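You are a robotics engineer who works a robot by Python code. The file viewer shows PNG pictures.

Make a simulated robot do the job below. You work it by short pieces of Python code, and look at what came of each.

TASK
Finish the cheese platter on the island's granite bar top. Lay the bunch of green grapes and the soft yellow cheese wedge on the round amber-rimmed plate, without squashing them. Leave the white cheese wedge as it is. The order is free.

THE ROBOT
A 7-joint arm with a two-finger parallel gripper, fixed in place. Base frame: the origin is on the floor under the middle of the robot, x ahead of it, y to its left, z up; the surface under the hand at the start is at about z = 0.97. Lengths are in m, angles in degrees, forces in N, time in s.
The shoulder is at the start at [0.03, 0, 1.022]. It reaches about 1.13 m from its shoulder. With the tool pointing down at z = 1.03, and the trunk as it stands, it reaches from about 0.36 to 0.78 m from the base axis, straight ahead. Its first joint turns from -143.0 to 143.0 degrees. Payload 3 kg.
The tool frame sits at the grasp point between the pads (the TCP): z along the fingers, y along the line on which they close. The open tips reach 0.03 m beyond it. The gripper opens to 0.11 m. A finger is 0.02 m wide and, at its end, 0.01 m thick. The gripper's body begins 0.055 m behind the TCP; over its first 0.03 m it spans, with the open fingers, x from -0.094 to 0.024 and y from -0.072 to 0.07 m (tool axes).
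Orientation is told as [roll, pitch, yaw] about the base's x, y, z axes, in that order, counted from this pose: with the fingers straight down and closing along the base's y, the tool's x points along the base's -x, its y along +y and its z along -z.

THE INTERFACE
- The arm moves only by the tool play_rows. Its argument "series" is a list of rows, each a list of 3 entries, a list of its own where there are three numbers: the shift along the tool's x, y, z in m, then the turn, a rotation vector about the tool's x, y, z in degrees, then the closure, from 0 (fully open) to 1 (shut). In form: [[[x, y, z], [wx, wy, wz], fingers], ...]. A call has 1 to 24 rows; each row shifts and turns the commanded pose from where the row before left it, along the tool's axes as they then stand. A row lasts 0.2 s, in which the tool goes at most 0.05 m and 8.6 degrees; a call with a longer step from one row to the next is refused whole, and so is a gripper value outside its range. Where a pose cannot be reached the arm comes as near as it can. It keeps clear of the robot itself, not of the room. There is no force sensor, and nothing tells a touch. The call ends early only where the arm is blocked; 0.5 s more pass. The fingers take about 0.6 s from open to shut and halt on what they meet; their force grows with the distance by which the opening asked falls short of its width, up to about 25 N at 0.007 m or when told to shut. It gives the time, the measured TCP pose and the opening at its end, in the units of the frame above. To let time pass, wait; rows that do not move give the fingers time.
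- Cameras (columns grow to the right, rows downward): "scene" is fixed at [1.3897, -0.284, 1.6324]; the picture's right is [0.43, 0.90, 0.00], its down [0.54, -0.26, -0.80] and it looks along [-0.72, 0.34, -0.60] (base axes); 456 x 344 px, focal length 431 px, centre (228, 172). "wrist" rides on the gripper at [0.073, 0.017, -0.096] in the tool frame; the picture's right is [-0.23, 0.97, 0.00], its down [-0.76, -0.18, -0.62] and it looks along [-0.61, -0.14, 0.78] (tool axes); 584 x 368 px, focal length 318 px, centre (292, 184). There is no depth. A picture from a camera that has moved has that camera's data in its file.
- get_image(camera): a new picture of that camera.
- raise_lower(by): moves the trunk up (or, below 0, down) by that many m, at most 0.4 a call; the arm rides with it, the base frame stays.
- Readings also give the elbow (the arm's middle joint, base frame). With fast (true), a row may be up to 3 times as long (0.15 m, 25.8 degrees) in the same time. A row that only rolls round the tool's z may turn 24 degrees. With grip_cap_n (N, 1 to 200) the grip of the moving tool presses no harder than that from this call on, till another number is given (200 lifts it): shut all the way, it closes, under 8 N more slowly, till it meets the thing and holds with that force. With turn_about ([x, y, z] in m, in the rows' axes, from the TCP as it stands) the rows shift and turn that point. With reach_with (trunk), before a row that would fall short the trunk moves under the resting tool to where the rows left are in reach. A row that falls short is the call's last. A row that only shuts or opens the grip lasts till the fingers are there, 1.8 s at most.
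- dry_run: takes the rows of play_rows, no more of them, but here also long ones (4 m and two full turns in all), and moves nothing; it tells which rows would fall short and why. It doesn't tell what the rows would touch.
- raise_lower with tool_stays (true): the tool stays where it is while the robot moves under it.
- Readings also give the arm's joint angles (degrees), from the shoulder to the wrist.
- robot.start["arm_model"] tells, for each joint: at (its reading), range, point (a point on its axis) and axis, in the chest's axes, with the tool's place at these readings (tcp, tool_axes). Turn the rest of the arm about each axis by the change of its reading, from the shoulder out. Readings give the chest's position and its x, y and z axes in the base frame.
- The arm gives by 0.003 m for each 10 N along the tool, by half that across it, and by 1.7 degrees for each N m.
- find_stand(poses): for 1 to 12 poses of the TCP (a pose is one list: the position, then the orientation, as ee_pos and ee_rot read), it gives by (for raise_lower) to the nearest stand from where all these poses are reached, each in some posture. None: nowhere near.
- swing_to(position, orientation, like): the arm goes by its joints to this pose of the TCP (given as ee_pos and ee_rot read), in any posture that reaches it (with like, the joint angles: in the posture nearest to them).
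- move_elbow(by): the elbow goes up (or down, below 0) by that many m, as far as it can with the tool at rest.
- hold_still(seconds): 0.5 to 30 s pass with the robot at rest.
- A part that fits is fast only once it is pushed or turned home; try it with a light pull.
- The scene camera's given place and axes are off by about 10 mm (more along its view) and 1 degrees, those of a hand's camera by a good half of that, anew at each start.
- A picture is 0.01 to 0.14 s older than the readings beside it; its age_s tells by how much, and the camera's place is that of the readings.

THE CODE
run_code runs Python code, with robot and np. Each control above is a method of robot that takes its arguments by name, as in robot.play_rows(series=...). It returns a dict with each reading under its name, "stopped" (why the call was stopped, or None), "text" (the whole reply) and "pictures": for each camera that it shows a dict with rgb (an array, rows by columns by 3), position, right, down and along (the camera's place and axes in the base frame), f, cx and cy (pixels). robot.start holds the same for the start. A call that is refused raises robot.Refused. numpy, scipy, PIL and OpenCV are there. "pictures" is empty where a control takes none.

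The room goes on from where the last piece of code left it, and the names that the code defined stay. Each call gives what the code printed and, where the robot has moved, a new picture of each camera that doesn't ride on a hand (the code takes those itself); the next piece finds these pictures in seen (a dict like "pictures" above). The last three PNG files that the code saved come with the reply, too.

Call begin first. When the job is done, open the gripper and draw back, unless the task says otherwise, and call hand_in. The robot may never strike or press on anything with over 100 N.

Request:
begin()

```text
The code runs in /workdir/runs/start0.
time: 0.0
ee_pos: [0.5176, 0.2767, 1.2433]
ee_rot: [0.0, 0.0, 0.1]
grip_width: 0.1099
joint angles: [-42.3, 9.6, 8.6, 14.7, -15.0, 30.4, 33.5]
elbow: [0.3218, 0.1487, 1.5364]
trunk travel left (down, up): [-0.4, 0.09]
chest position: [0.0016, -0.0001, 1.1048]
chest axes: [[1.0, 0.0, -0.0005], [0.0, 1.0, 0.0], [0.0005, 0.0, 1.0]]
at 0 s; pictures: scene
```

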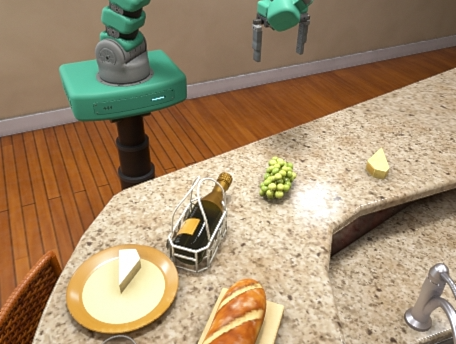

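```python
from PIL import Image
import json
print({k:v for k,v in robot.start.items() if k not in ('pictures',)})
r=robot.get_image(camera='wrist')
print(r.keys()); print(r['text'])
w=r['pictures']['wrist']
print({k:v for k,v in w.items() if k!='rgb'})
Image.fromarray(w['rgb']).resize((1168,736),Image.LANCZOS).save('w.png')
s=robot.get_image(camera='scene')['pictures']['scene']
print({k:v for k,v in s.items() if k!='rgb'})
Image.fromarray(s['rgb']).resize((456*3,344*3),Image.LANCZOS).save('s.png')
s0=s;w0=w
```

```text
{'stopped': None, 'text': 'time: 0.0\nee_pos: [0.5176, 0.2767, 1.2433]\nee_rot: [0.0, 0.0, 0.1]\ngrip_width: 0.1099\njoint angles: [-42.3, 9.6, 8.6, 14.7, -15.0, 30.4, 33.5]\nelbow: [0.3218, 0.1487, 1.5364]\ntrunk travel left (down, up): [-0.4, 0.09]\nchest position: [0.0016, -0.0001, 1.1048]\nchest axes: [[1.0, 0.0, -0.0005], [0.0, 1.0, 0.0], [0.0005, 0.0, 1.0]]', 'time': 0.0, 'ee_pos': [0.5176, 0.2767, 1.2433], 'ee_rot': [0.0, 0.0, 0.1], 'grip_width': 0.1099, 'joint angles': [-42.3, 9.6, 8.6, 14.7, -15.0, 30.4, 33.5], 'elbow': [0.3218, 0.1487, 1.5364], 'trunk travel left (down, up)': [-0.4, 0.09], 'chest position': [0.0016, -0.0001, 1.1048], 'chest axes': [[1.0, 0.0, -0.0005], [0.0, 1.0, 0.0], [0.0005, 0.0, 1.0]], 'arm_model': {'at': [-42.3, 9.63, 8.6, 14.67, -14.99, 30.41, 33.46], 'range': [[-141.0, 141.0], [-24.0, 37.0], [-36.0, 36.0], [-17.0, 37.0], [-164.0, 164.0], [-39.0, 39.0], [-172.0, 172.0]], 'point': [[0.0295, 0.0, -0.0835], [0.0558, 0.024, 0.1404], [0.1141, 0.0626, 0.2658], [0.3194, 0.1472, 0.4301], [0.3794, 0.1868, 0.4317], [0.515, 0.2765, 0.3361], [0.515, 0.2765, 0.2761]], 'axis': [[0.0005, 0.0, -1.0], [-2.0191, 2.2188, -0.001], [1.2957, 1.1787, -0.9653], [-2.1501, 3.2105, 1.0341], [0.834, 0.5513, 0.0224], [-1.6544, 2.5026, -0.0001], [0.0008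, 0.0005, -1.0]], 'slides': [False, False, False, False, False, False, False], 'tcp': [0.5152, 0.2766, 0.1411], 'tool_axes': [[-1.0, -0.0001, -0.0008], [-0.0001, 1.0, 0.0005], [0.0008, 0.0005, -1.0]]}}
dict_keys(['stopped', 'text', 'taken', 'pictures'])
taken
{'position': array([0.4444, 0.2927, 1.3403]), 'right': array([ 2.258e-01,  9.742e-01, -1.000e-04]), 'down': array([ 0.763 , -0.1767,  0.6218]), 'along': array([ 0.6057, -0.1404, -0.7832]), 'f': 318.3, 'cx': 292.0, 'cy': 184.0, 'age_s': 0.034}
{'position': array([ 1.3897, -0.284 ,  1.6324]), 'right': array([0.4266, 0.9044, 0.    ]), 'down': array([ 0.5409, -0.2552, -0.8014]), 'along': array([-0.7248,  0.3419, -0.5981]), 'f': 431.2, 'cx': 228.0, 'cy': 172.0, 'age_s': 0.037}
at 0 s; pictures: w.png, s.png
```

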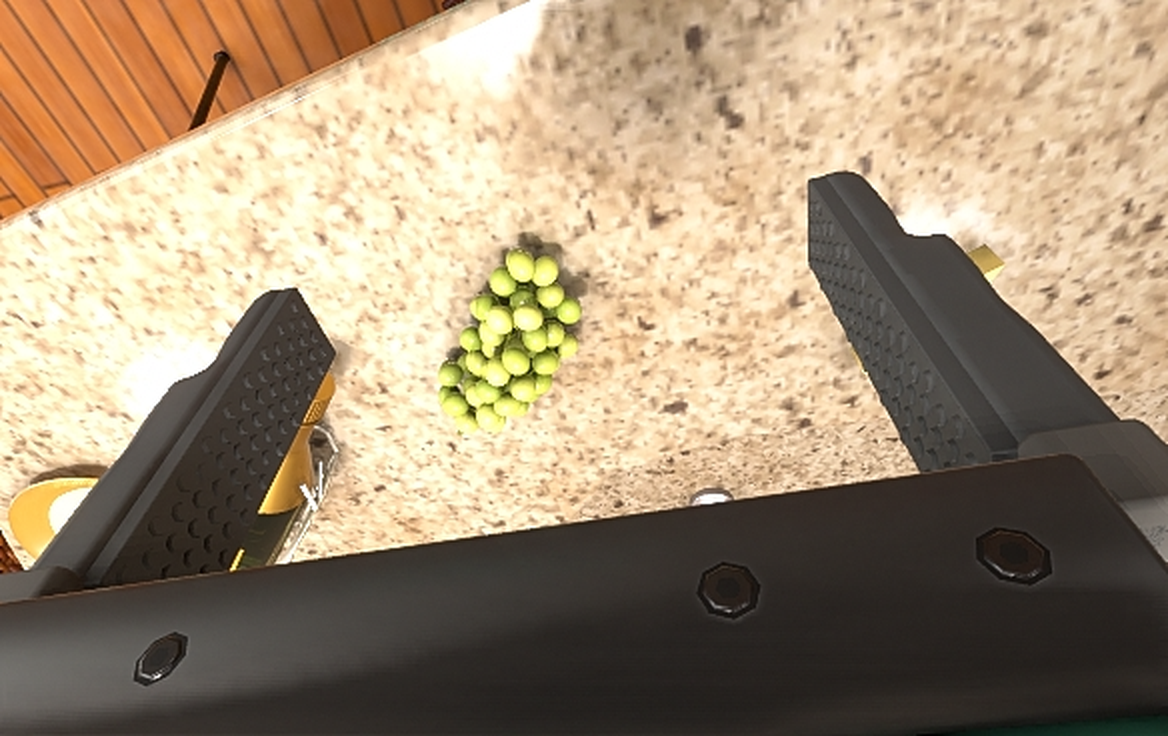

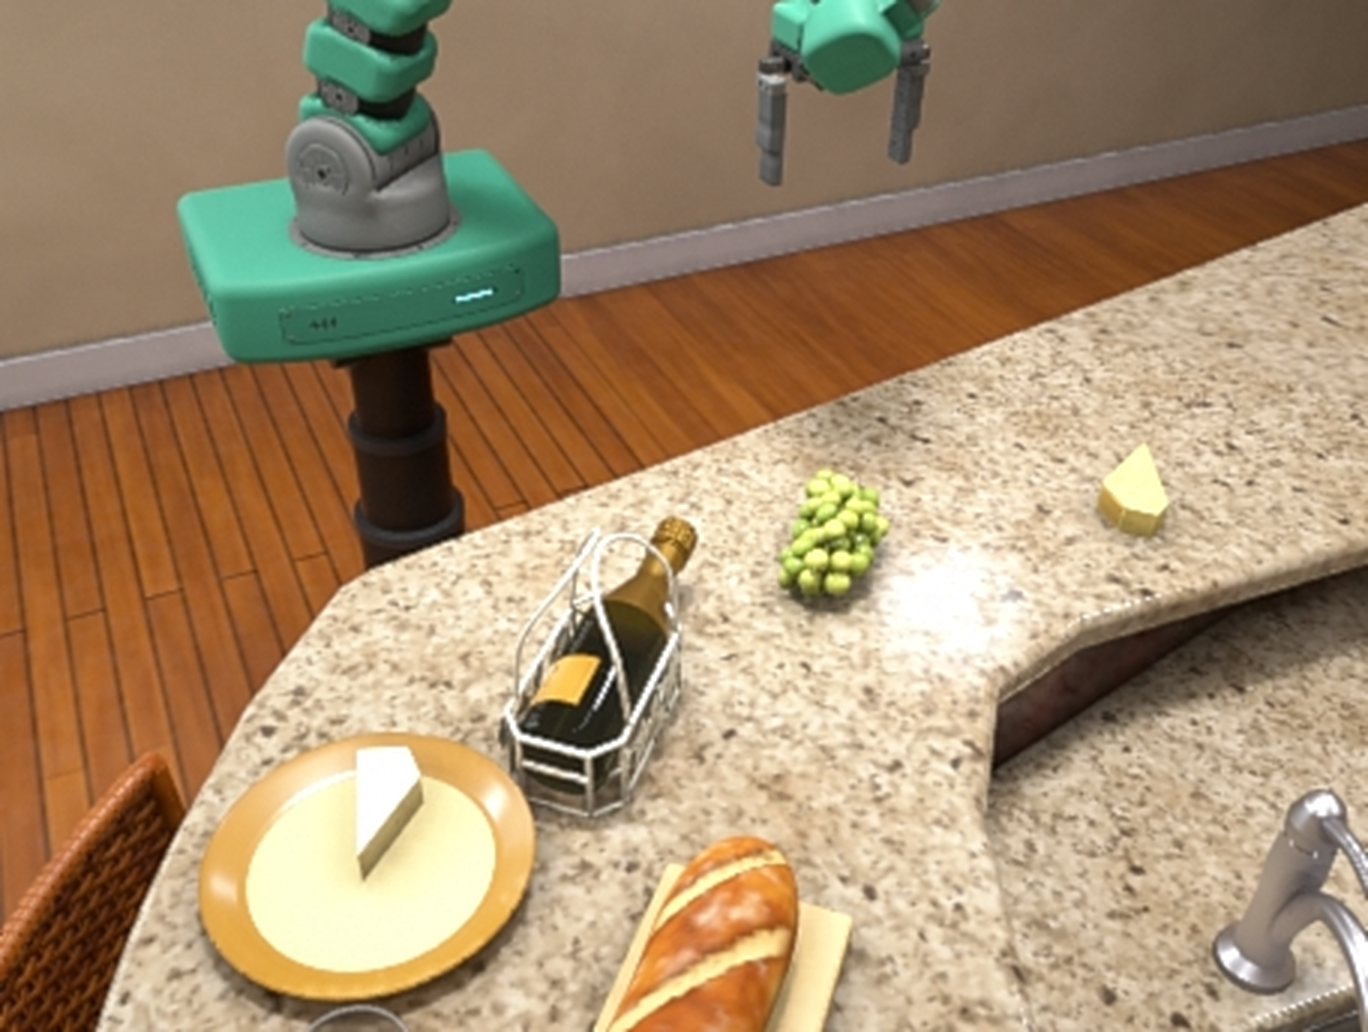

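```python
from scipy.spatial.transform import Rotation as Rot
def ray(p,u,v):
    d=np.array(p['along'])+np.array(p['right'])*(u-p['cx'])/p['f']+np.array(p['down'])*(v-p['cy'])/p['f']
    return np.array(p['position']),d/np.linalg.norm(d)
def onz(p,u,v,z):
    o,d=ray(p,u,v); return o+d*(z-o[2])/d[2]
def proj(p,X):
    q=np.array(X)-np.array(p['position']); z=q@np.array(p['along'])
    return np.array([p['cx']+p['f']*(q@np.array(p['right']))/z, p['cy']+p['f']*(q@np.array(p['down']))/z])
def tri(obs):
    A=np.zeros((3,3));b=np.zeros(3)
    for p,u,v in obs:
        o,d=ray(p,u,v);M=np.eye(3)-np.outer(d,d);A+=M;b+=M@o
    X=np.linalg.solve(A,b)
    return X,[np.round(proj(p,X)-[u,v],1) for p,u,v in obs]
np.set_printoptions(precision=4,suppress=True)
print('grapes',tri([(s0,833/3,530/3),(w0,512/2,345/2)]))
for n,(u,v,z) in dict(grapes=(833,535,1.0),ch_tip=(1144,444,1.0),ch_l=(1100,487,1.0),ch_r=(1168,503,1.0),ch_b=(1145,535,.97),plate=(367,868,.985),pl_l=(199,880,.99),pl_r=(536,850,.99),pl_t=(385,733,.99),pl_b=(350,1001,.99),wtip=(362,878,.98),wb1=(357,748,1.01),wb2=(408,747,1.01),wb3=(422,800,.98),bottle=(677,530,1.1),rack=(590,812,.97),rack2=(510,770,.97),bread=(750,840,1.02),glass=(358,1007,1.1)).items():
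    print(n,onz(s0,u/3,v/3,z))
print(onz(w0,990/2,258/2,1.0))
```

```text
grapes (array([0.6828, 0.1857, 0.9915]), [array([ 0.6, -0. ]), array([-1.1, -0.3])])
grapes [0.6973 0.1747 1.    ]
ch_tip [0.7005 0.4903 1.    ]
ch_l [0.7359 0.412  1.    ]
ch_r [0.7781 0.4479 1.    ]
ch_b [0.7762 0.4333 0.97  ]
plate [ 0.8486 -0.2437  0.985 ]
pl_l [ 0.8183 -0.3378  0.99  ]
pl_r [ 0.8838 -0.1463  0.99  ]
pl_t [ 0.7472 -0.205   0.99  ]
pl_b [ 0.9378 -0.2749  0.99  ]
wtip [ 0.8505 -0.248   0.98  ]
wb1 [ 0.7725 -0.2274  1.01  ]
wb2 [ 0.7858 -0.1972  1.01  ]
wb3 [ 0.8061 -0.1974  0.98  ]
bottle [0.7569 0.0093 1.1   ]
rack [ 0.854  -0.0994  0.97  ]
rack2 [ 0.797  -0.1348  0.97  ]
bread [ 0.9546 -0.0355  1.02  ]
glass [ 1.0197 -0.2739  1.1   ]
[0.6805 0.4881 1.    ]
at 0 s; pictures: none, as the robot has not moved
```

```python
R0=np.diag([-1.,1,-1])
def Rof(rpy): return Rot.from_euler('xyz',rpy,degrees=True).as_matrix()@R0
def rpyof(R): return Rot.from_matrix(R@R0.T).as_euler('xyz',degrees=True)
for pos in ([0.68,0.186,1.0],[0.75,0.45,1.0],[0.85,-0.245,1.0],[0.88,-0.27,1.0],[0.9,-0.22,1.0],[0.85,-0.3,1.0],[0.85,-0.245,1.2]):
    az=np.degrees(np.arctan2(pos[1],pos[0]))
    for pitch in (0,-15,-30):
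        r=robot.find_stand(poses=[pos+[0,pitch,az]])
        print(pos,pitch,r['text'].replace('\n',' | '))
```

```text
[0.68, 0.186, 1.0] 0 by: 0.0
[0.68, 0.186, 1.0] -15 by: 0.0
[0.68, 0.186, 1.0] -30 by: 0.0
[0.75, 0.45, 1.0] 0 by: None
[0.75, 0.45, 1.0] -15 by: None
[0.75, 0.45, 1.0] -30 by: 0.0
[0.85, -0.245, 1.0] 0 by: None
[0.85, -0.245, 1.0] -15 by: None
[0.85, -0.245, 1.0] -30 by: 0.0
[0.88, -0.27, 1.0] 0 by: None
[0.88, -0.27, 1.0] -15 by: None
[0.88, -0.27, 1.0] -30 by: 0.0
[0.9, -0.22, 1.0] 0 by: None
[0.9, -0.22, 1.0] -15 by: None
[0.9, -0.22, 1.0] -30 by: None
[0.85, -0.3, 1.0] 0 by: None
[0.85, -0.3, 1.0] -15 by: None
[0.85, -0.3, 1.0] -30 by: 0.0
[0.85, -0.245, 1.2] 0 by: None
[0.85, -0.245, 1.2] -15 by: None
[0.85, -0.245, 1.2] -30 by: None
at 0 s; pictures: scene
```

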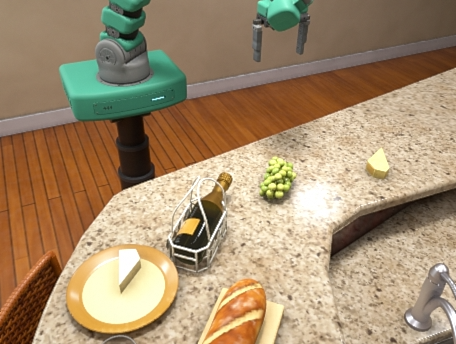

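```python
import time
def reach(az,z,pitch,dy=0):
    lo,hi=0.6,1.15;by=None
    for i in range(7):
        m=(lo+hi)/2
        R=Rot.from_euler('z',az,degrees=True).as_matrix()@Rot.from_euler('y',pitch,degrees=True).as_matrix()@Rot.from_euler('z',dy,degrees=True).as_matrix()@R0
        r=robot.find_stand(poses=[[m*np.cos(np.radians(az)),m*np.sin(np.radians(az)),z]+list(map(float,rpyof(R)))])
        if r['by'] is None: hi=m
        else: lo=m;by=r['by']
    return round(lo,3),by
t=time.time()
for z in (1.0,1.08,1.2):
    print(z,[(p,reach(-16,z,p)) for p in (0,-10,-20,-25,-30,-35,-45)],time.time()-t)
```

```text
1.0 [(0, (0.798, 0.0)), (-10, (0.836, 0.0)), (-20, (0.879, 0.0)), (-25, (0.901, 0.0)), (-30, (0.918, 0.0)), (-35, (0.935, 0.0)), (-45, (0.97, 0.0))] 9.138432264328003
1.08 [(0, (0.78, 0.0)), (-10, (0.823, 0.0)), (-20, (0.866, 0.0)), (-25, (0.888, 0.0)), (-30, (0.909, 0.0)), (-35, (0.927, 0.0)), (-45, (0.965, 0.0))] 18.17568850517273
1.2 [(0, (0.733, 0.0)), (-10, (0.789, 0.0)), (-20, (0.832, 0.0)), (-25, (0.858, 0.0)), (-30, (0.879, 0.0)), (-35, (0.901, 0.0)), (-45, (0.939, 0.0))] 27.228381156921387
at 0 s; pictures: scene
```

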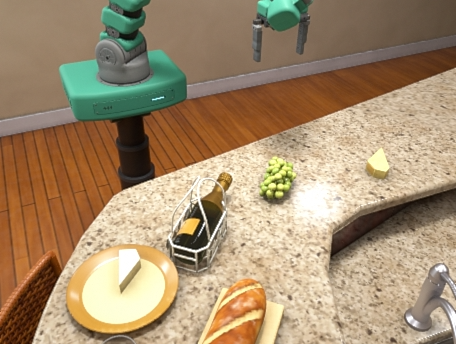

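```python
state={'p':np.array(robot.start['ee_pos']),'R':Rof(robot.start['ee_rot']),'g':0.0,'r':robot.start}
def upd(r):
    state['p']=np.array(r['ee_pos']);state['R']=Rof(r['ee_rot']);state['r']=r
def Rz(a): return Rot.from_euler('z',a,degrees=True).as_matrix()
def Ry(a): return Rot.from_euler('y',a,degrees=True).as_matrix()
def Rx(a): return Rot.from_euler('x',a,degrees=True).as_matrix()
def ori(az,tilt=0,spin=0): return Rz(az)@Ry(-tilt)@Rz(spin)@R0
def mkrows(p0,Ra,p1,Rb,g,step=0.035,ang=6,ease=False):
    rv=Rot.from_matrix(Ra.T@Rb).as_rotvec()
    n=max(1,int(np.ceil(max(np.linalg.norm(p1-p0)/step,np.degrees(np.linalg.norm(rv))/ang))))
    rows=[];R=Ra
    for i in range(n):
        rows.append([list(map(float,R.T@(p1-p0)/n)),list(map(float,np.degrees(rv)/n)),float(g)])
        R=R@Rot.from_rotvec(rv/n).as_matrix()
    return rows
def show(r):
    print('t',r['time'],'pos',r['ee_pos'],'rot',r['ee_rot'],'w',r['grip_width'],'q',r['joint angles'],'chest',r['chest position'][2],'stopped',r['stopped'])
def goto(p,R=None,g=None,step=0.035,ang=6,dry=False,**kw):
    p=np.array(p,float);R=state['R'] if R is None else R
    if g is not None and not dry: state['g']=g
    rows=mkrows(state['p'],state['R'],p,R,state['g'],step,ang)
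    if dry:
        rows=mkrows(state['p'],state['R'],p,R,state['g'],0.05,8)
        print(robot.dry_run(series=rows[:24])['text']);return
    for i in range(0,len(rows),24):
        r=robot.play_rows(series=rows[i:i+24],**kw);upd(r)
        if r['stopped']: print(r['text']);break
    show(r)
    e=np.linalg.norm(state['p']-p);ea=np.degrees(Rot.from_matrix(state['R'].T@R).magnitude())
    if e>0.003 or ea>1: print('ERR',e,ea,r['text'])
    return r
pics={}
def snap(name,cam='wrist',sc=2,crop=None):
    p=robot.get_image(camera=cam)['pictures'][cam];pics[name]=p
    im=Image.fromarray(p['rgb'])
    if crop: im=im.crop(crop)
    im.resize((im.width*sc,im.height*sc),Image.LANCZOS).save(name+'.png');return p
def crop(name,box,sc=4,out=None):
    im=Image.fromarray(pics[name]['rgb']).crop(box)
    im.resize((im.width*sc,im.height*sc),Image.BICUBIC).save((out or name+'_c')+'.png')
pics['s0']=s0;pics['w0']=w0
goto([0.62,0.40,1.17],ori(33,0),dry=True)
goto([0.62,0.40,1.17],ori(33,0))
snap('c1')
```

```text
every row is in reach
t 2.4 pos [0.6186, 0.3983, 1.1724] rot [0.3, 0.0, 32.9] w 0.1099 q [-45.1, 22.1, 6.8, 0.2, -5.6, 37.5, -2.5] chest 1.1048 stopped None
ERR 0.003257299494980598 0.3162277298936348 time: 2.4
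ee_pos: [0.6186, 0.3983, 1.1724]
ee_rot: [0.3, 0.0, 32.9]
grip_width: 0.1099
joint angles: [-45.1, 22.1, 6.8, 0.2, -5.6, 37.5, -2.5]
elbow: [0.4118, 0.2734, 1.3963]
joints allow a turn about the tool's z of: [170.0, -180.0]
trunk travel left (down, up): [-0.4, 0.09]
chest position: [0.0015, -0.0001, 1.1048]
chest axes: [[1.0, 0.0, -0.0005], [0.0, 1.0, 0.0], [0.0005, 0.0, 1.0]]
at 2 s; pictures: scene, c1.png
```

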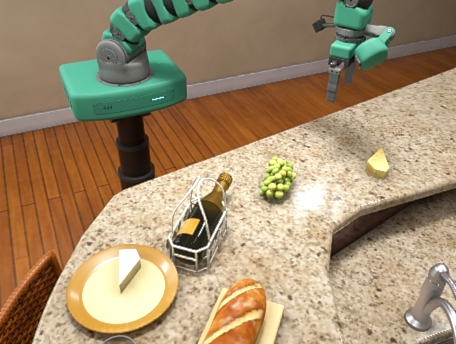

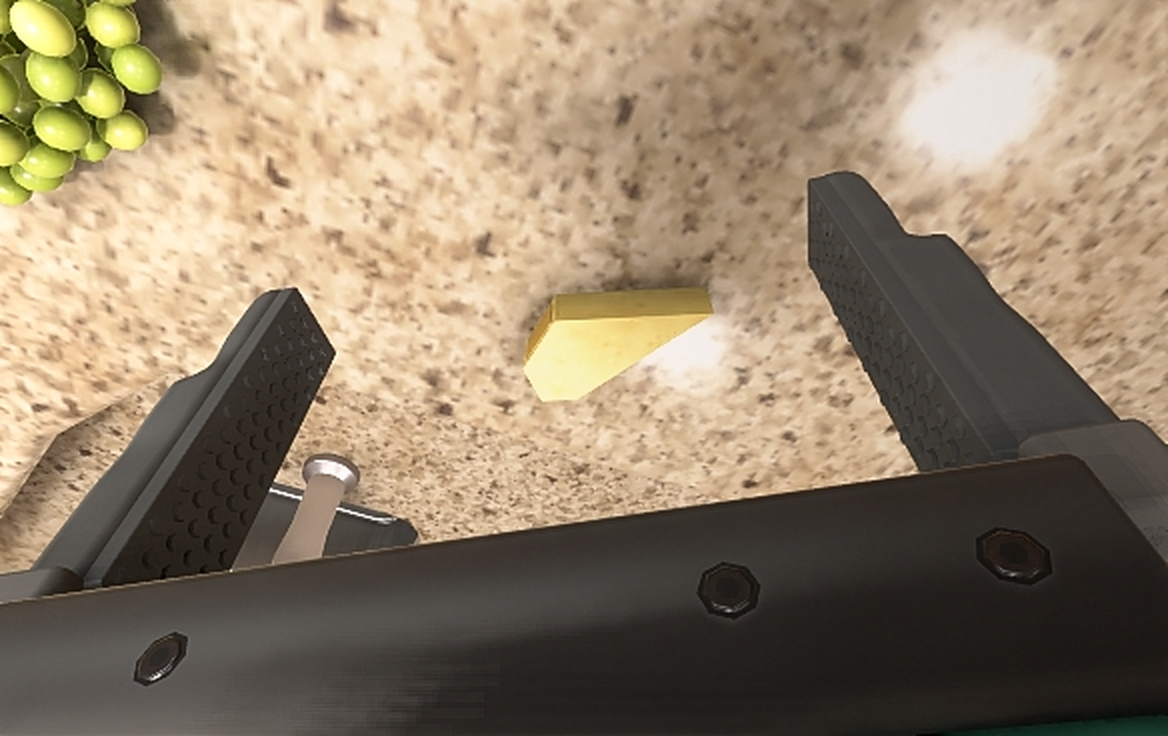

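```python
goto([0.60,0.46,1.12],ori(33,0))
snap('c2')
goto([0.66,0.37,1.12],ori(45,5))
snap('c3')
```

```text
t 3.5 pos [0.598, 0.4608, 1.12] rot [-0.2, -0.2, 33.0] w 0.1099 q [-47.5, 24.2, 5.3, -0.5, -3.6, 36.4, 3.2] chest 1.1048 stopped None
t 4.8 pos [0.6606, 0.3724, 1.1202] rot [0.1, -4.9, 45.2] w 0.1099 q [-40.0, 21.5, 6.5, 3.9, -4.0, 31.5, -17.7] chest 1.1048 stopped None
at 5 s; pictures: scene, c2.png, c3.png
```

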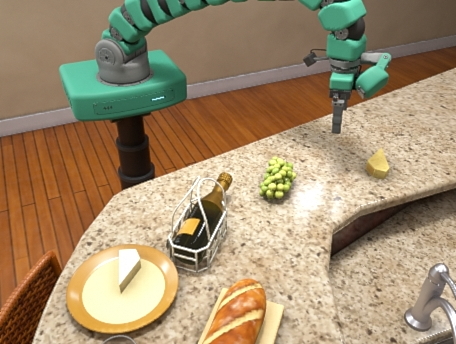

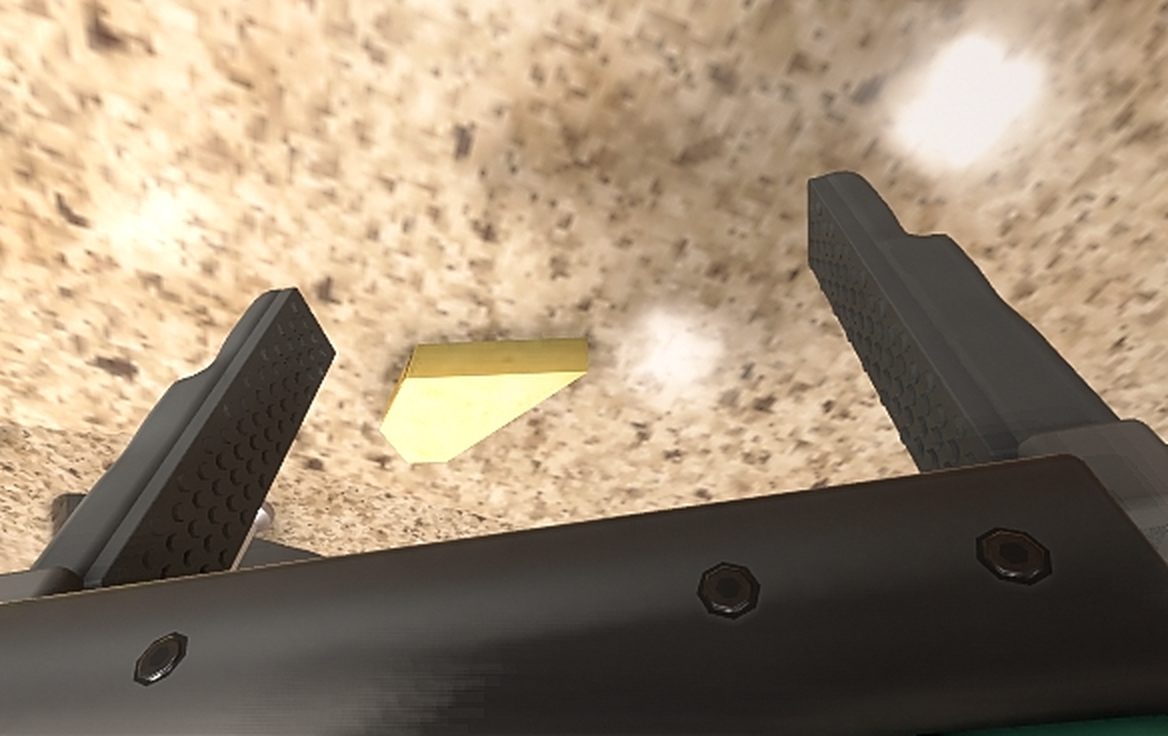

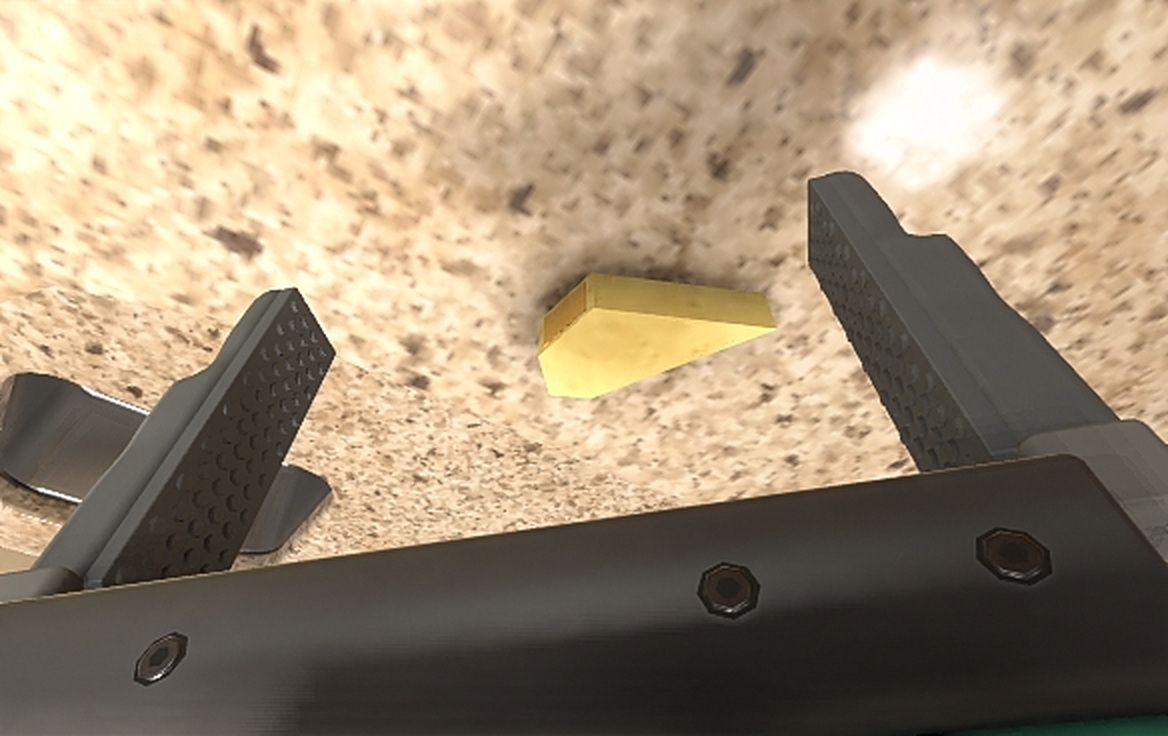

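```python
def T(names,pts,sc=2): return tri([(pics[n],u/sc,v/sc) for n,(u,v) in zip(names,pts)])
N=['c1','c2','c3']
ch={}
for k,pts in dict(A=[(712,313),(588,371),(777,327)],Ab=[(709,289),(586,338),(766,293)],B=[(553,321),(408,378),(593,308)],Bb=[(555,295),(416,345),(594,274)],C=[(524,370),(380,430),(538,357)],D=[(542,401),(408,463),(550,395)],E=[(577,399),(447,462),(592,398)]).items():
    ch[k],e=T(N,pts);print(k,ch[k],e)
goto([0.62,0.21,1.15],ori(15,0))
snap('g1')
goto([0.66,0.14,1.15],ori(15,0))
snap('g2')
```

```text
A [0.6966 0.4963 0.9958] [array([0.4, 1.4]), array([-0.5, -0.6]), array([ 0.2, -1. ])]
Ab [0.6949 0.4957 0.9739] [array([-1.1,  0.7]), array([ 0.6, -0.1]), array([ 0.8, -0.5])]
B [0.7298 0.4215 0.9947] [array([0.7, 1.5]), array([-0.6, -0.2]), array([ 0. , -1.7])]
Bb [0.7261 0.4204 0.9749] [array([0.5, 1.2]), array([-0.4,  0. ]), array([ 0.1, -1.5])]
C [0.765  0.4151 0.9965] [array([-0.4,  1.3]), array([-0. , -0.2]), array([ 0.7, -1.2])]
D [0.7831 0.4317 0.9968] [array([-0. ,  1.4]), array([-0.3, -0.2]), array([ 0.5, -1.3])]
E [0.7743 0.4498 0.9975] [array([0. , 1.4]), array([-0.3, -0.6]), array([ 0.4, -1. ])]
t 6.4 pos [0.6207, 0.2087, 1.1496] rot [0.0, 0.0, 14.9] w 0.1099 q [-32.5, 14.2, 9.5, 13.0, -13.8, 28.0, 6.0] chest 1.1048 stopped None
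t 7.3 pos [0.6595, 0.1381, 1.1499] rot [0.2, 0.3, 15.1] w 0.1099 q [-28.8, 15.5, 11.2, 10.7, -15.1, 29.5, -2.6] chest 1.1048 stopped None
at 7 s; pictures: scene, g1.png, g2.png
```

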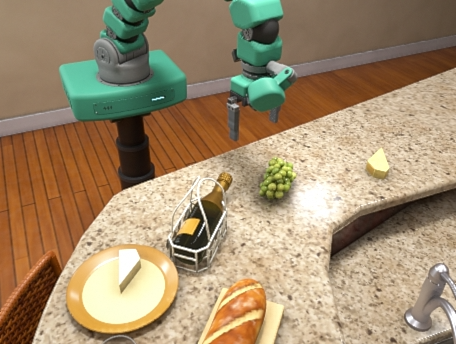

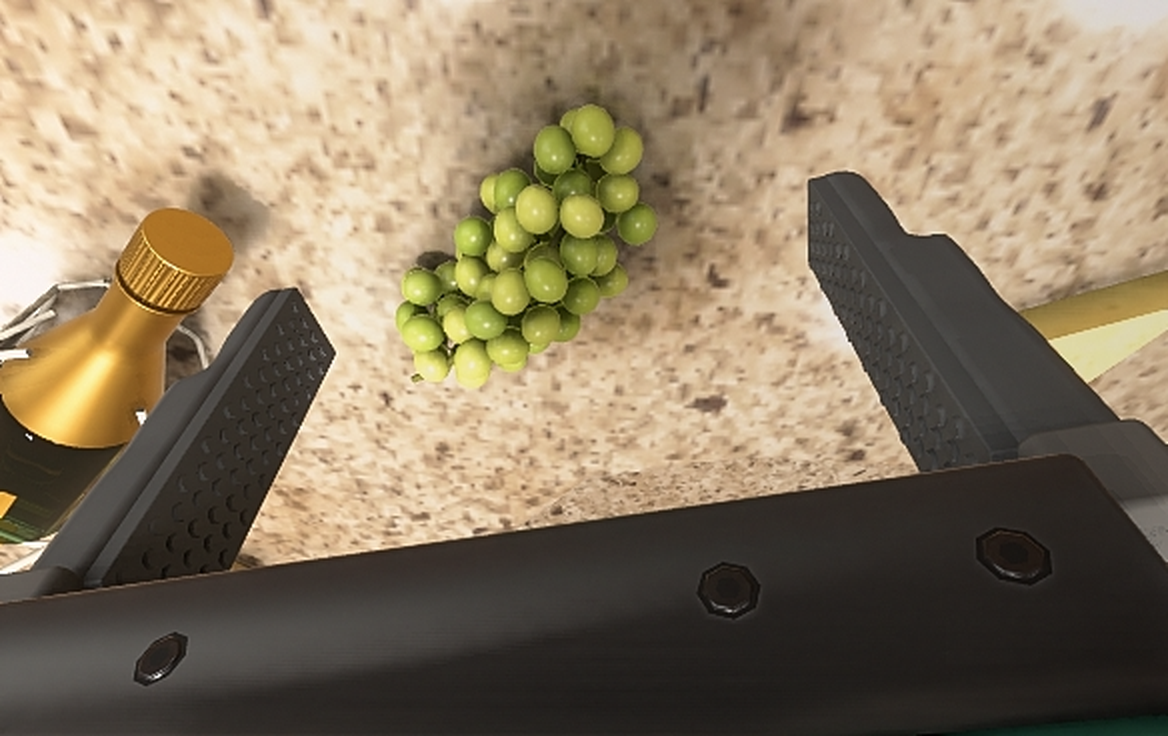

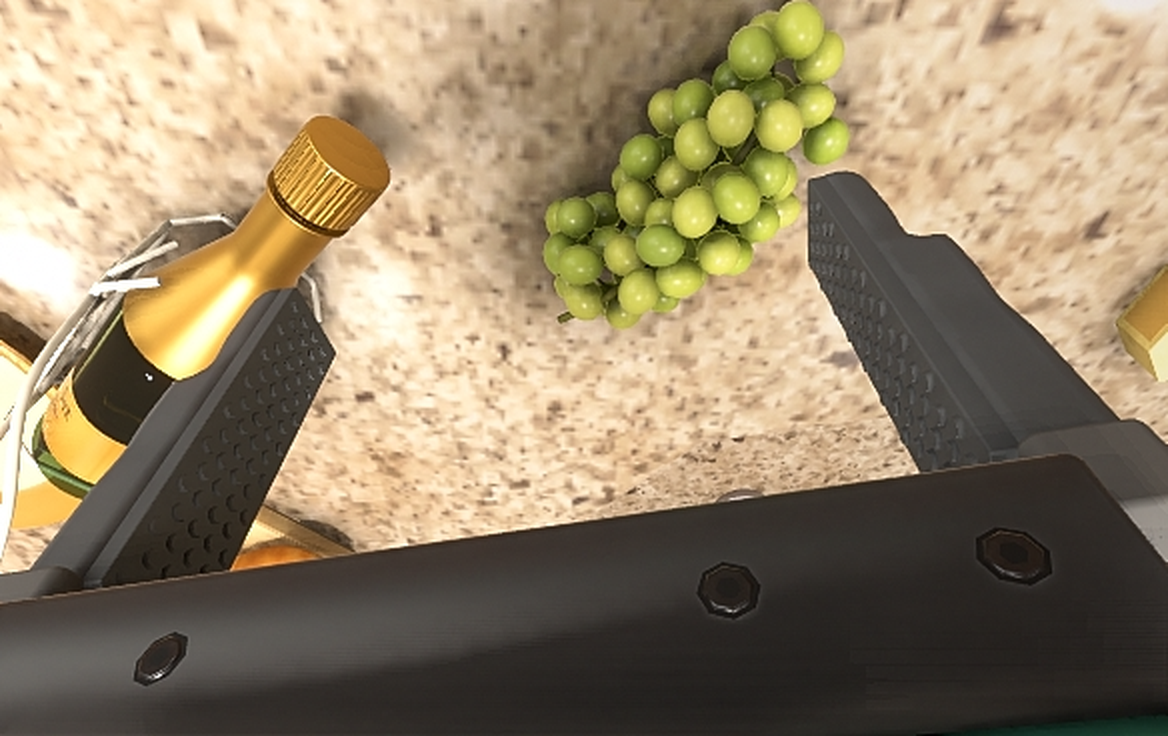

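```python
N=['g1','g2']
for k,pts in dict(cap=[(187,243),(349,152)],tip=[(593,130),(799,29)],g1=[(537,209),(730,118)],g2=[(581,216),(779,125)],g3=[(544,279),(735,197)],g4=[(510,292),(693,211)],g5=[(485,320),(660,245)],g6=[(422,333),(580,265)],g7=[(420,287),(574,217)],g8=[(636,224),(826,140)],g9=[(473,236),(641,157)],g10=[(511,188),(694,100)],g11=[(540,325),(719,254)],g12=[(507,349),(679,277)],g13=[(471,362),(638,292)],g14=[(554,149),(751,52)],g15=[(621,150),(820,57)],stem=[(414,378),(561,319)]).items():
    print(k,T(N,pts))
goto([0.62,0.12,1.28],ori(10,5))
goto([0.66,-0.05,1.28],ori(-5,5))
snap('p0')
goto([0.68,-0.22,1.28],ori(-16,10))
snap('p1')
```

```text
cap (array([0.6683, 0.0538, 1.021 ]), [array([0.6, 0.7]), array([-0.6, -0.9])])
tip (array([0.6275, 0.2109, 0.9982]), [array([0.5, 1.2]), array([-0.4, -1.5])])
g1 (array([0.6552, 0.1896, 1.0093]), [array([0.4, 0.9]), array([-0.4, -1.1])])
g2 (array([0.6563, 0.2071, 1.012 ]), [array([0.4, 0.9]), array([-0.3, -1. ])])
g3 (array([0.6788, 0.193 , 1.0236]), [array([0.5, 1.1]), array([-0.5, -1.3])])
g4 (array([0.6857, 0.1788, 1.0223]), [array([0.3, 0.7]), array([-0.3, -0.8])])
g5 (array([0.6997, 0.1679, 1.0229]), [array([0.4, 0.8]), array([-0.4, -1. ])])
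g6 (array([0.7156, 0.1372, 1.0116]), [array([0.4, 0.9]), array([-0.5, -1.1])])
g7 (array([0.7031, 0.1342, 0.9927]), [array([0.5, 0.9]), array([-0.5, -1.1])])
g8 (array([0.6652, 0.2304, 0.9991]), [array([0.3, 0.8]), array([-0.3, -1. ])])
g9 (array([0.6766, 0.1605, 0.9923]), [array([0.4, 0.9]), array([-0.4, -1.1])])
g10 (array([0.6533, 0.1782, 0.9946]), [array([0.5, 1.1]), array([-0.5, -1.4])])
g11 (array([0.7025, 0.1912, 1.0223]), [array([0.6, 1.4]), array([-0.6, -1.6])])
g12 (array([0.7124, 0.1767, 1.0254]), [array([0.2, 0.5]), array([-0.2, -0.6])])
g13 (array([0.7191, 0.1609, 1.0268]), [array([0.2, 0.5]), array([-0.2, -0.6])])
g14 (array([0.6357, 0.1959, 0.997 ]), [array([0.5, 1.1]), array([-0.4, -1.3])])
g15 (array([0.6373, 0.2227, 0.9918]), [array([0.6, 1.4]), array([-0.5, -1.6])])
stem (array([0.7438, 0.1296, 1.0099]), [array([0.5, 1.1]), array([-0.5, -1.2])])
t 8.7 pos [0.6188, 0.121, 1.2784] rot [-0.4, -5.3, 9.8] w 0.1099 q [-26.9, 10.9, 9.1, 11.2, -16.2, 31.7, 4.0] chest 1.1048 stopped None
t 10.4 pos [0.6623, -0.0499, 1.2826] rot [0.2, -4.8, -5.0] w 0.1099 q [-23.0, 13.9, 15.3, 5.3, -23.5, 35.4, -2.4] chest 1.1074 stopped None
ERR 0.0034727510708369986 0.28284264067556686 time: 10.4
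ee_pos: [0.6623, -0.0499, 1.2826]
ee_rot: [0.2, -4.8, -5.0]
grip_width: 0.1099
joint angles: [-23.0, 13.9, 15.3, 5.3, -23.5, 35.4, -2.4]
elbow: [0.4013, -0.0168, 1.5023]
joints allow a turn about the tool's z of: [180.0, -170.0]
trunk travel left (down, up): [-0.4, 0.09]
chest position: [-0.0007, -0.0012, 1.1074]
chest axes: [[1.0, 0.0, -0.0005], [0.0, 1.0, -0.0001], [0.0005, 0.0001, 1.0]]
t 11.9 pos [0.6772, -0.2178, 1.2795] rot [-0.3, -10.2, -15.9] w 0.1099 q [-4.9, 16.7, 13.2, 2.4, -17.2, 35.3, -8.0] chest 1.1041 stopped None
ERR 0.003595830919273057 0.3598303314197056 time: 11.9
ee_pos: [0.6772, -0.2178, 1.2795]
ee_rot: [-0.3, -10.2, -15.9]
grip_width: 0.1099
joint angles: [-4.9, 16.7, 13.2, 2.4, -17.2, 35.3, -8.0]
elbow: [0.421, -0.112, 1.4775]
joints allow a turn about the tool's z of: [180.0, -170.0]
trunk travel left (down, up): [-0.4, 0.09]
chest position: [0.0012, -0.0006, 1.1041]
chest axes: [[1.0, 0.0, -0.0008], [0.0, 1.0, -0.0001], [0.0008, 0.0001, 1.0]]
at 12 s; pictures: scene, p0.png, p1.png
```

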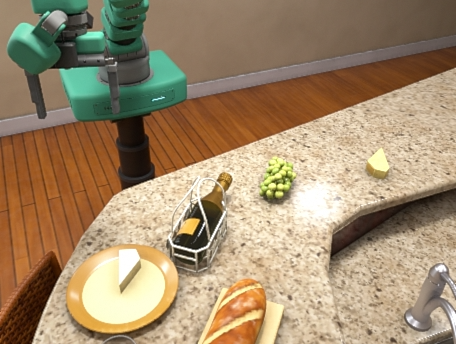

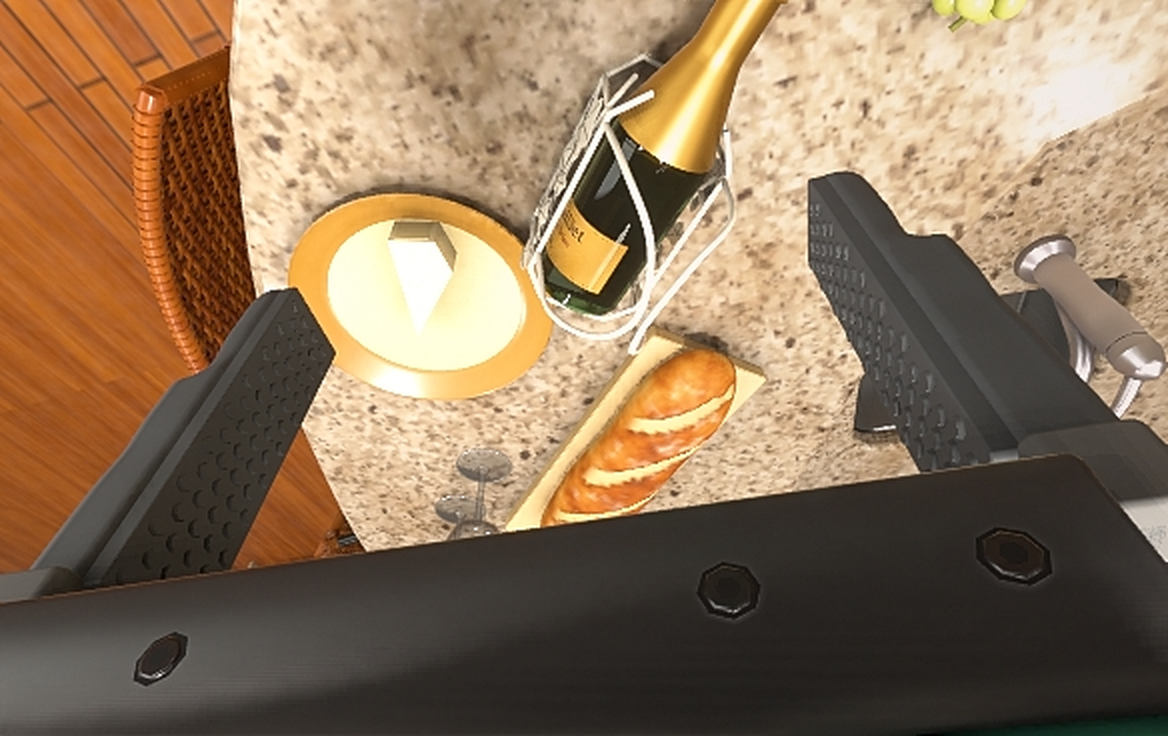

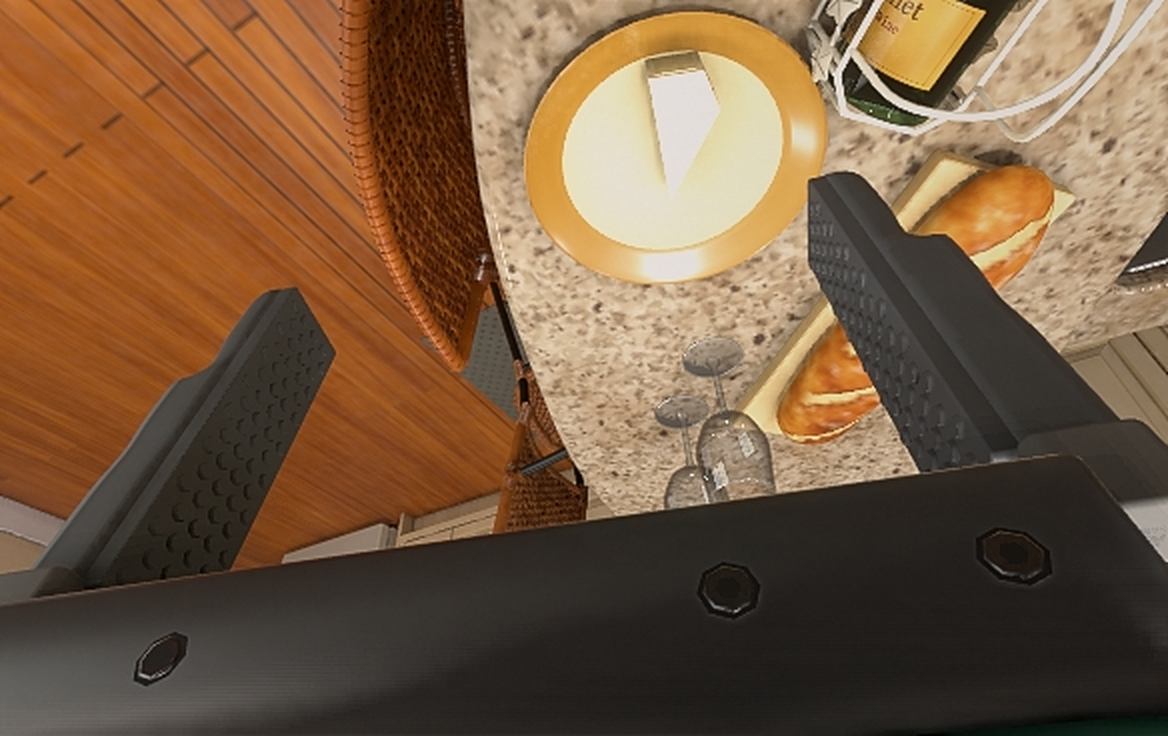

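```python
goto([0.68,-0.25,1.18],ori(-16,5))
snap('p2')
goto([0.73,-0.29,1.16],ori(-5,10))
snap('p3')
```

```text
t 12.9 pos [0.6799, -0.2499, 1.181] rot [0.5, -5.1, -15.9] w 0.1099 q [-3.5, 18.7, 15.2, 3.8, -15.4, 33.1, -10.6] chest 1.1042 stopped None
t 13.7 pos [0.7322, -0.2909, 1.1589] rot [-0.4, -9.4, -5.2] w 0.1099 q [8.8, 23.9, 9.3, -1.7, -2.7, 35.0, -22.6] chest 1.1062 stopped None
at 14 s; pictures: scene, p2.png, p3.png
```

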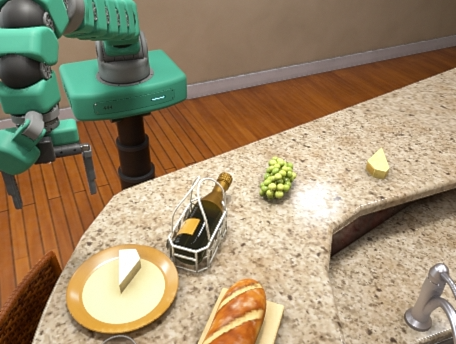

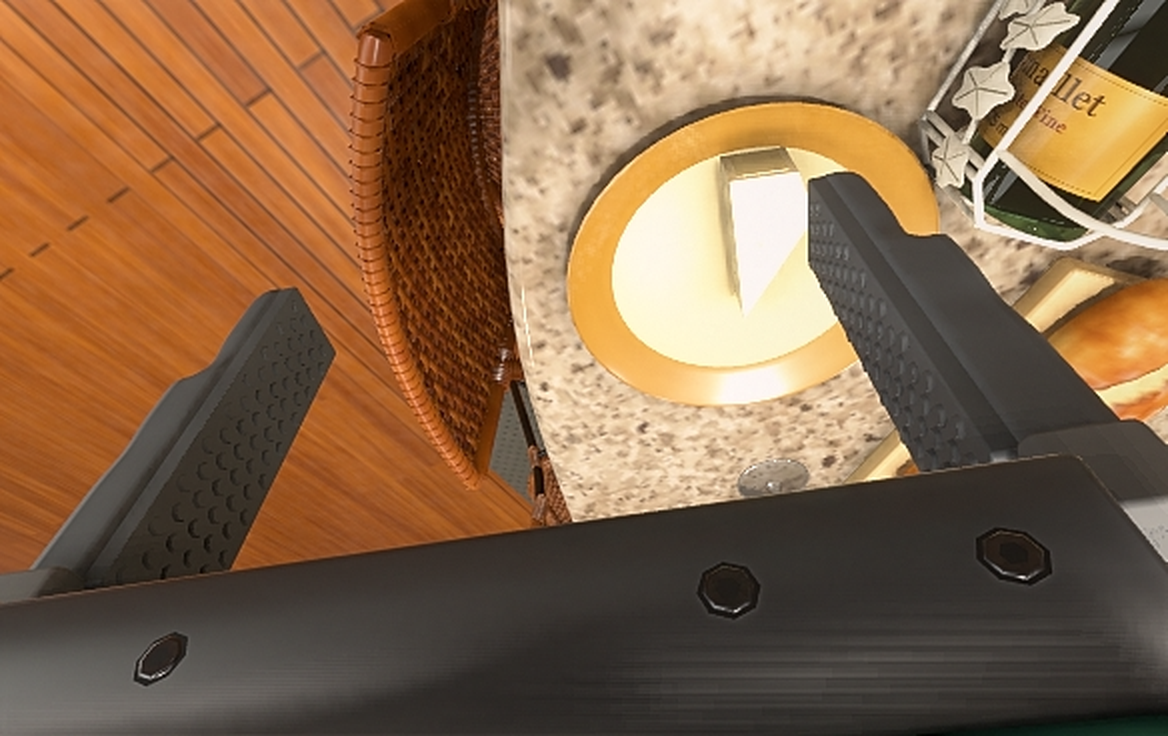

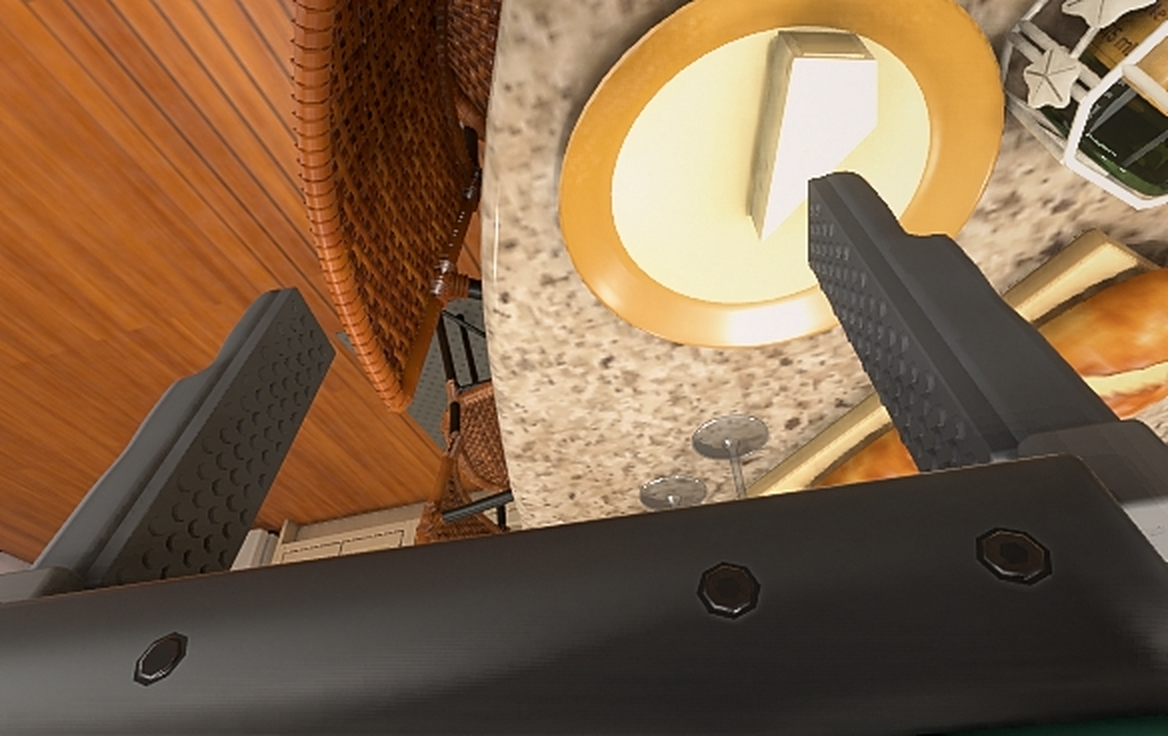

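```python
import cv2
from scipy.optimize import least_squares
maskw=np.full((368,584),255,np.uint8)
for poly in ([(0,560),(30,560),(170,375),(250,285),(300,280),(342,352),(245,560),(915,460),(800,265),(800,172),(865,165),(950,225),(1130,410),(1168,420),(1168,736),(0,736)],):
    cv2.fillPoly(maskw,[np.array(poly)//2],0)
def ortho(p,z,x0,x1,y0,y1,res=0.001,mask=None):
    xs=np.arange(x1,x0,-res);ys=np.arange(y1,y0,-res)   # up = +x, left = +y
    X,Y=np.meshgrid(xs,ys,indexing='ij')
    q=np.stack([X,Y,np.full_like(X,z)],-1)-np.array(p['position'])
    d=q@np.array(p['along'])
    u=(p['cx']+p['f']*(q@np.array(p['right']))/d-0.5).astype(np.float32);v=(p['cy']+p['f']*(q@np.array(p['down']))/d-0.5).astype(np.float32)
    u[d<0.01]=-10
    im=cv2.remap(p['rgb'],u,v,cv2.INTER_CUBIC)
    m=cv2.remap(mask if mask is not None else np.full(p['rgb'].shape[:2],255,np.uint8),u,v,cv2.INTER_NEAREST)
    return im,m,u+0.5,v+0.5
names=['w0','c1','c2','c3','g1','g2','p0','p1','p2','p3']
sift=cv2.SIFT_create(contrastThreshold=0.02)
F={}
for n in names:
    im,m,u,v=ortho(pics[n],0.973,0.4,1.05,-0.4,0.75,0.001,maskw)
    m=cv2.erode(m,np.ones((9,9),np.uint8))
    k,d=sift.detectAndCompute(cv2.cvtColor(im,cv2.COLOR_RGB2GRAY),m)
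    P=np.array([x.pt for x in k],np.float32)
    uv=np.stack([cv2.remap(u,P[:,:1],P[:,1:],cv2.INTER_LINEAR)[:,0],cv2.remap(v,P[:,:1],P[:,1:],cv2.INTER_LINEAR)[:,0]],1)
    F[n]=(P,d,uv)
M=[]
bf=cv2.BFMatcher()
for i,a in enumerate(names):
    for b in names[i+1:]:
        ms=[m for m,n in bf.knnMatch(F[a][1],F[b][1],k=2) if m.distance<0.75*n.distance and np.linalg.norm(F[a][0][m.queryIdx]-F[b][0][m.trainIdx])<12]
        if len(ms)>10:
            ia=[m.queryIdx for m in ms];ib=[m.trainIdx for m in ms]
            H,inl=cv2.findHomography(F[a][0][ia],F[b][0][ib],cv2.RANSAC,1.2);inl=inl[:,0]>0
            M.append((a,b,F[a][2][ia][inl],F[b][2][ib][inl]))
            print(a,b,len(ms),inl.sum(),np.median(F[a][0][ia]-F[b][0][ib],0))
def corr(p,x):
    C=np.stack([p['right'],p['down'],p['along']],1);C2=C@Rot.from_rotvec(x[:3]).as_matrix()
    q=dict(p);q['position']=np.array(p['position'])+C@x[3:6];q['right'],q['down'],q['along']=C2.T;return q
def onzv(p,uv,z):
    d=np.array(p['along'])+np.outer((uv[:,0]-p['cx'])/p['f'],p['right'])+np.outer((uv[:,1]-p['cy'])/p['f'],p['down'])
    return p['position']+d*((z-p['position'][2])/d[:,2])[:,None]
def res(x):
    out=[]
    for a,b,ua,ub in M:
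        out.append(((onzv(corr(pics[a],x),ua,x[6])-onzv(corr(pics[b],x),ub,x[6]))[:,:2]).ravel()*1000/np.sqrt(len(ua)/8))
    out.append(x[:3]/np.radians(0.6));out.append(x[3:6]/0.004)
    return np.concatenate(out)
sol=least_squares(res,[0,0,0,0,0,0,0.973],loss='soft_l1',x_scale=0.01)
xc=sol.x;print(np.degrees(xc[:3]),xc[3:],np.std(res(np.array([0,0,0,0,0,0,0.973]))),np.std(res(xc)))
print(np.sqrt(np.diag(np.linalg.inv(sol.jac.T@sol.jac))))
```

```text
w0 c1 787 783 [-3.6291  6.4228]
w0 c2 461 461 [-3.1251  7.7204]
w0 c3 476 406 [-3.5094  9.8603]
w0 g1 715 706 [-3.0902  4.5193]
w0 g2 557 552 [-4.1589  7.6475]
w0 p0 231 229 [-2.196  3.972]
w0 p2 22 22 [-5.8251  5.0005]
c1 c2 576 570 [0.9402 1.6221]
c1 c3 649 646 [0.007  3.3546]
c1 g1 431 431 [ 0.6285 -2.5257]
c1 g2 344 344 [ 0.2519 -0.1647]
c1 p0 56 56 [ 2.6643 -3.5422]
c2 c3 444 443 [-1.0567  1.9258]
c2 g1 241 241 [ 0.7677 -4.1653]
c2 g2 132 132 [ 0.6948 -1.8209]
c3 g1 242 242 [ 0.9747 -6.0143]
c3 g2 106 106 [ 0.5689 -3.6613]
g1 g2 625 623 [-0.8702  2.9176]
g1 p0 207 206 [ 2.0281 -0.6069]
g2 p0 343 342 [ 2.7064 -3.5741]
g2 p1 33 32 [ 3.6925 -2.5032]
p0 p1 520 506 [0.5238 0.4239]
p0 p2 397 385 [-1.6603  2.4443]
p0 p3 298 291 [-3.6798  4.3213]
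p1 p2 506 475 [-2.0217  2.3916]
p1 p3 484 473 [-3.843   4.0618]
p2 p3 483 460 [-1.8047  1.7173]
[-1.0653  0.0377 -0.2184] [ 0.0086 -0.0045  0.0064  0.9672] 0.5204169922106758 0.11123580021370476
[0.0006 0.0005 0.0004 0.0005 0.0008 0.0009 0.0012]
at 14 s; pictures: none, as the robot has not moved
```

```python
p=pics['p3'];Rt=state['R'];pt=state['p']
tips={(0.01,0.055,0.03):(809,181),(-0.01,0.055,0.03):(809,262),(0.01,-0.055,0.03):(297,288),(-0.01,-0.055,0.03):(336,352)}
for k,uv in tips.items():
    X=pt+Rt@np.array(k)
    print(k,uv,proj(p,X)*2,proj(corr(p,xc),X)*2)
print(Rt.T@(p['position']-pt),Rt.T@(corr(p,xc)['position']-pt))
crop('p3',(380,70,500,250),6,'a');crop('p3',(70,130,190,300),6,'b')
```

```text
(0.01, 0.055, 0.03) (809, 181) [832.3133 185.0052] [802.5603 186.8448]
(-0.01, 0.055, 0.03) (809, 262) [831.313  267.7268] [803.3961 272.8677]
(0.01, -0.055, 0.03) (297, 288) [342.922  288.5405] [292.0876 292.3592]
(-0.01, -0.055, 0.03) (336, 352) [379.4192 355.3316] [334.4463 360.9299]
[ 0.0731  0.0167 -0.0964] [ 0.0707  0.025  -0.0886]
at 14 s; pictures: a.png, b.png
```

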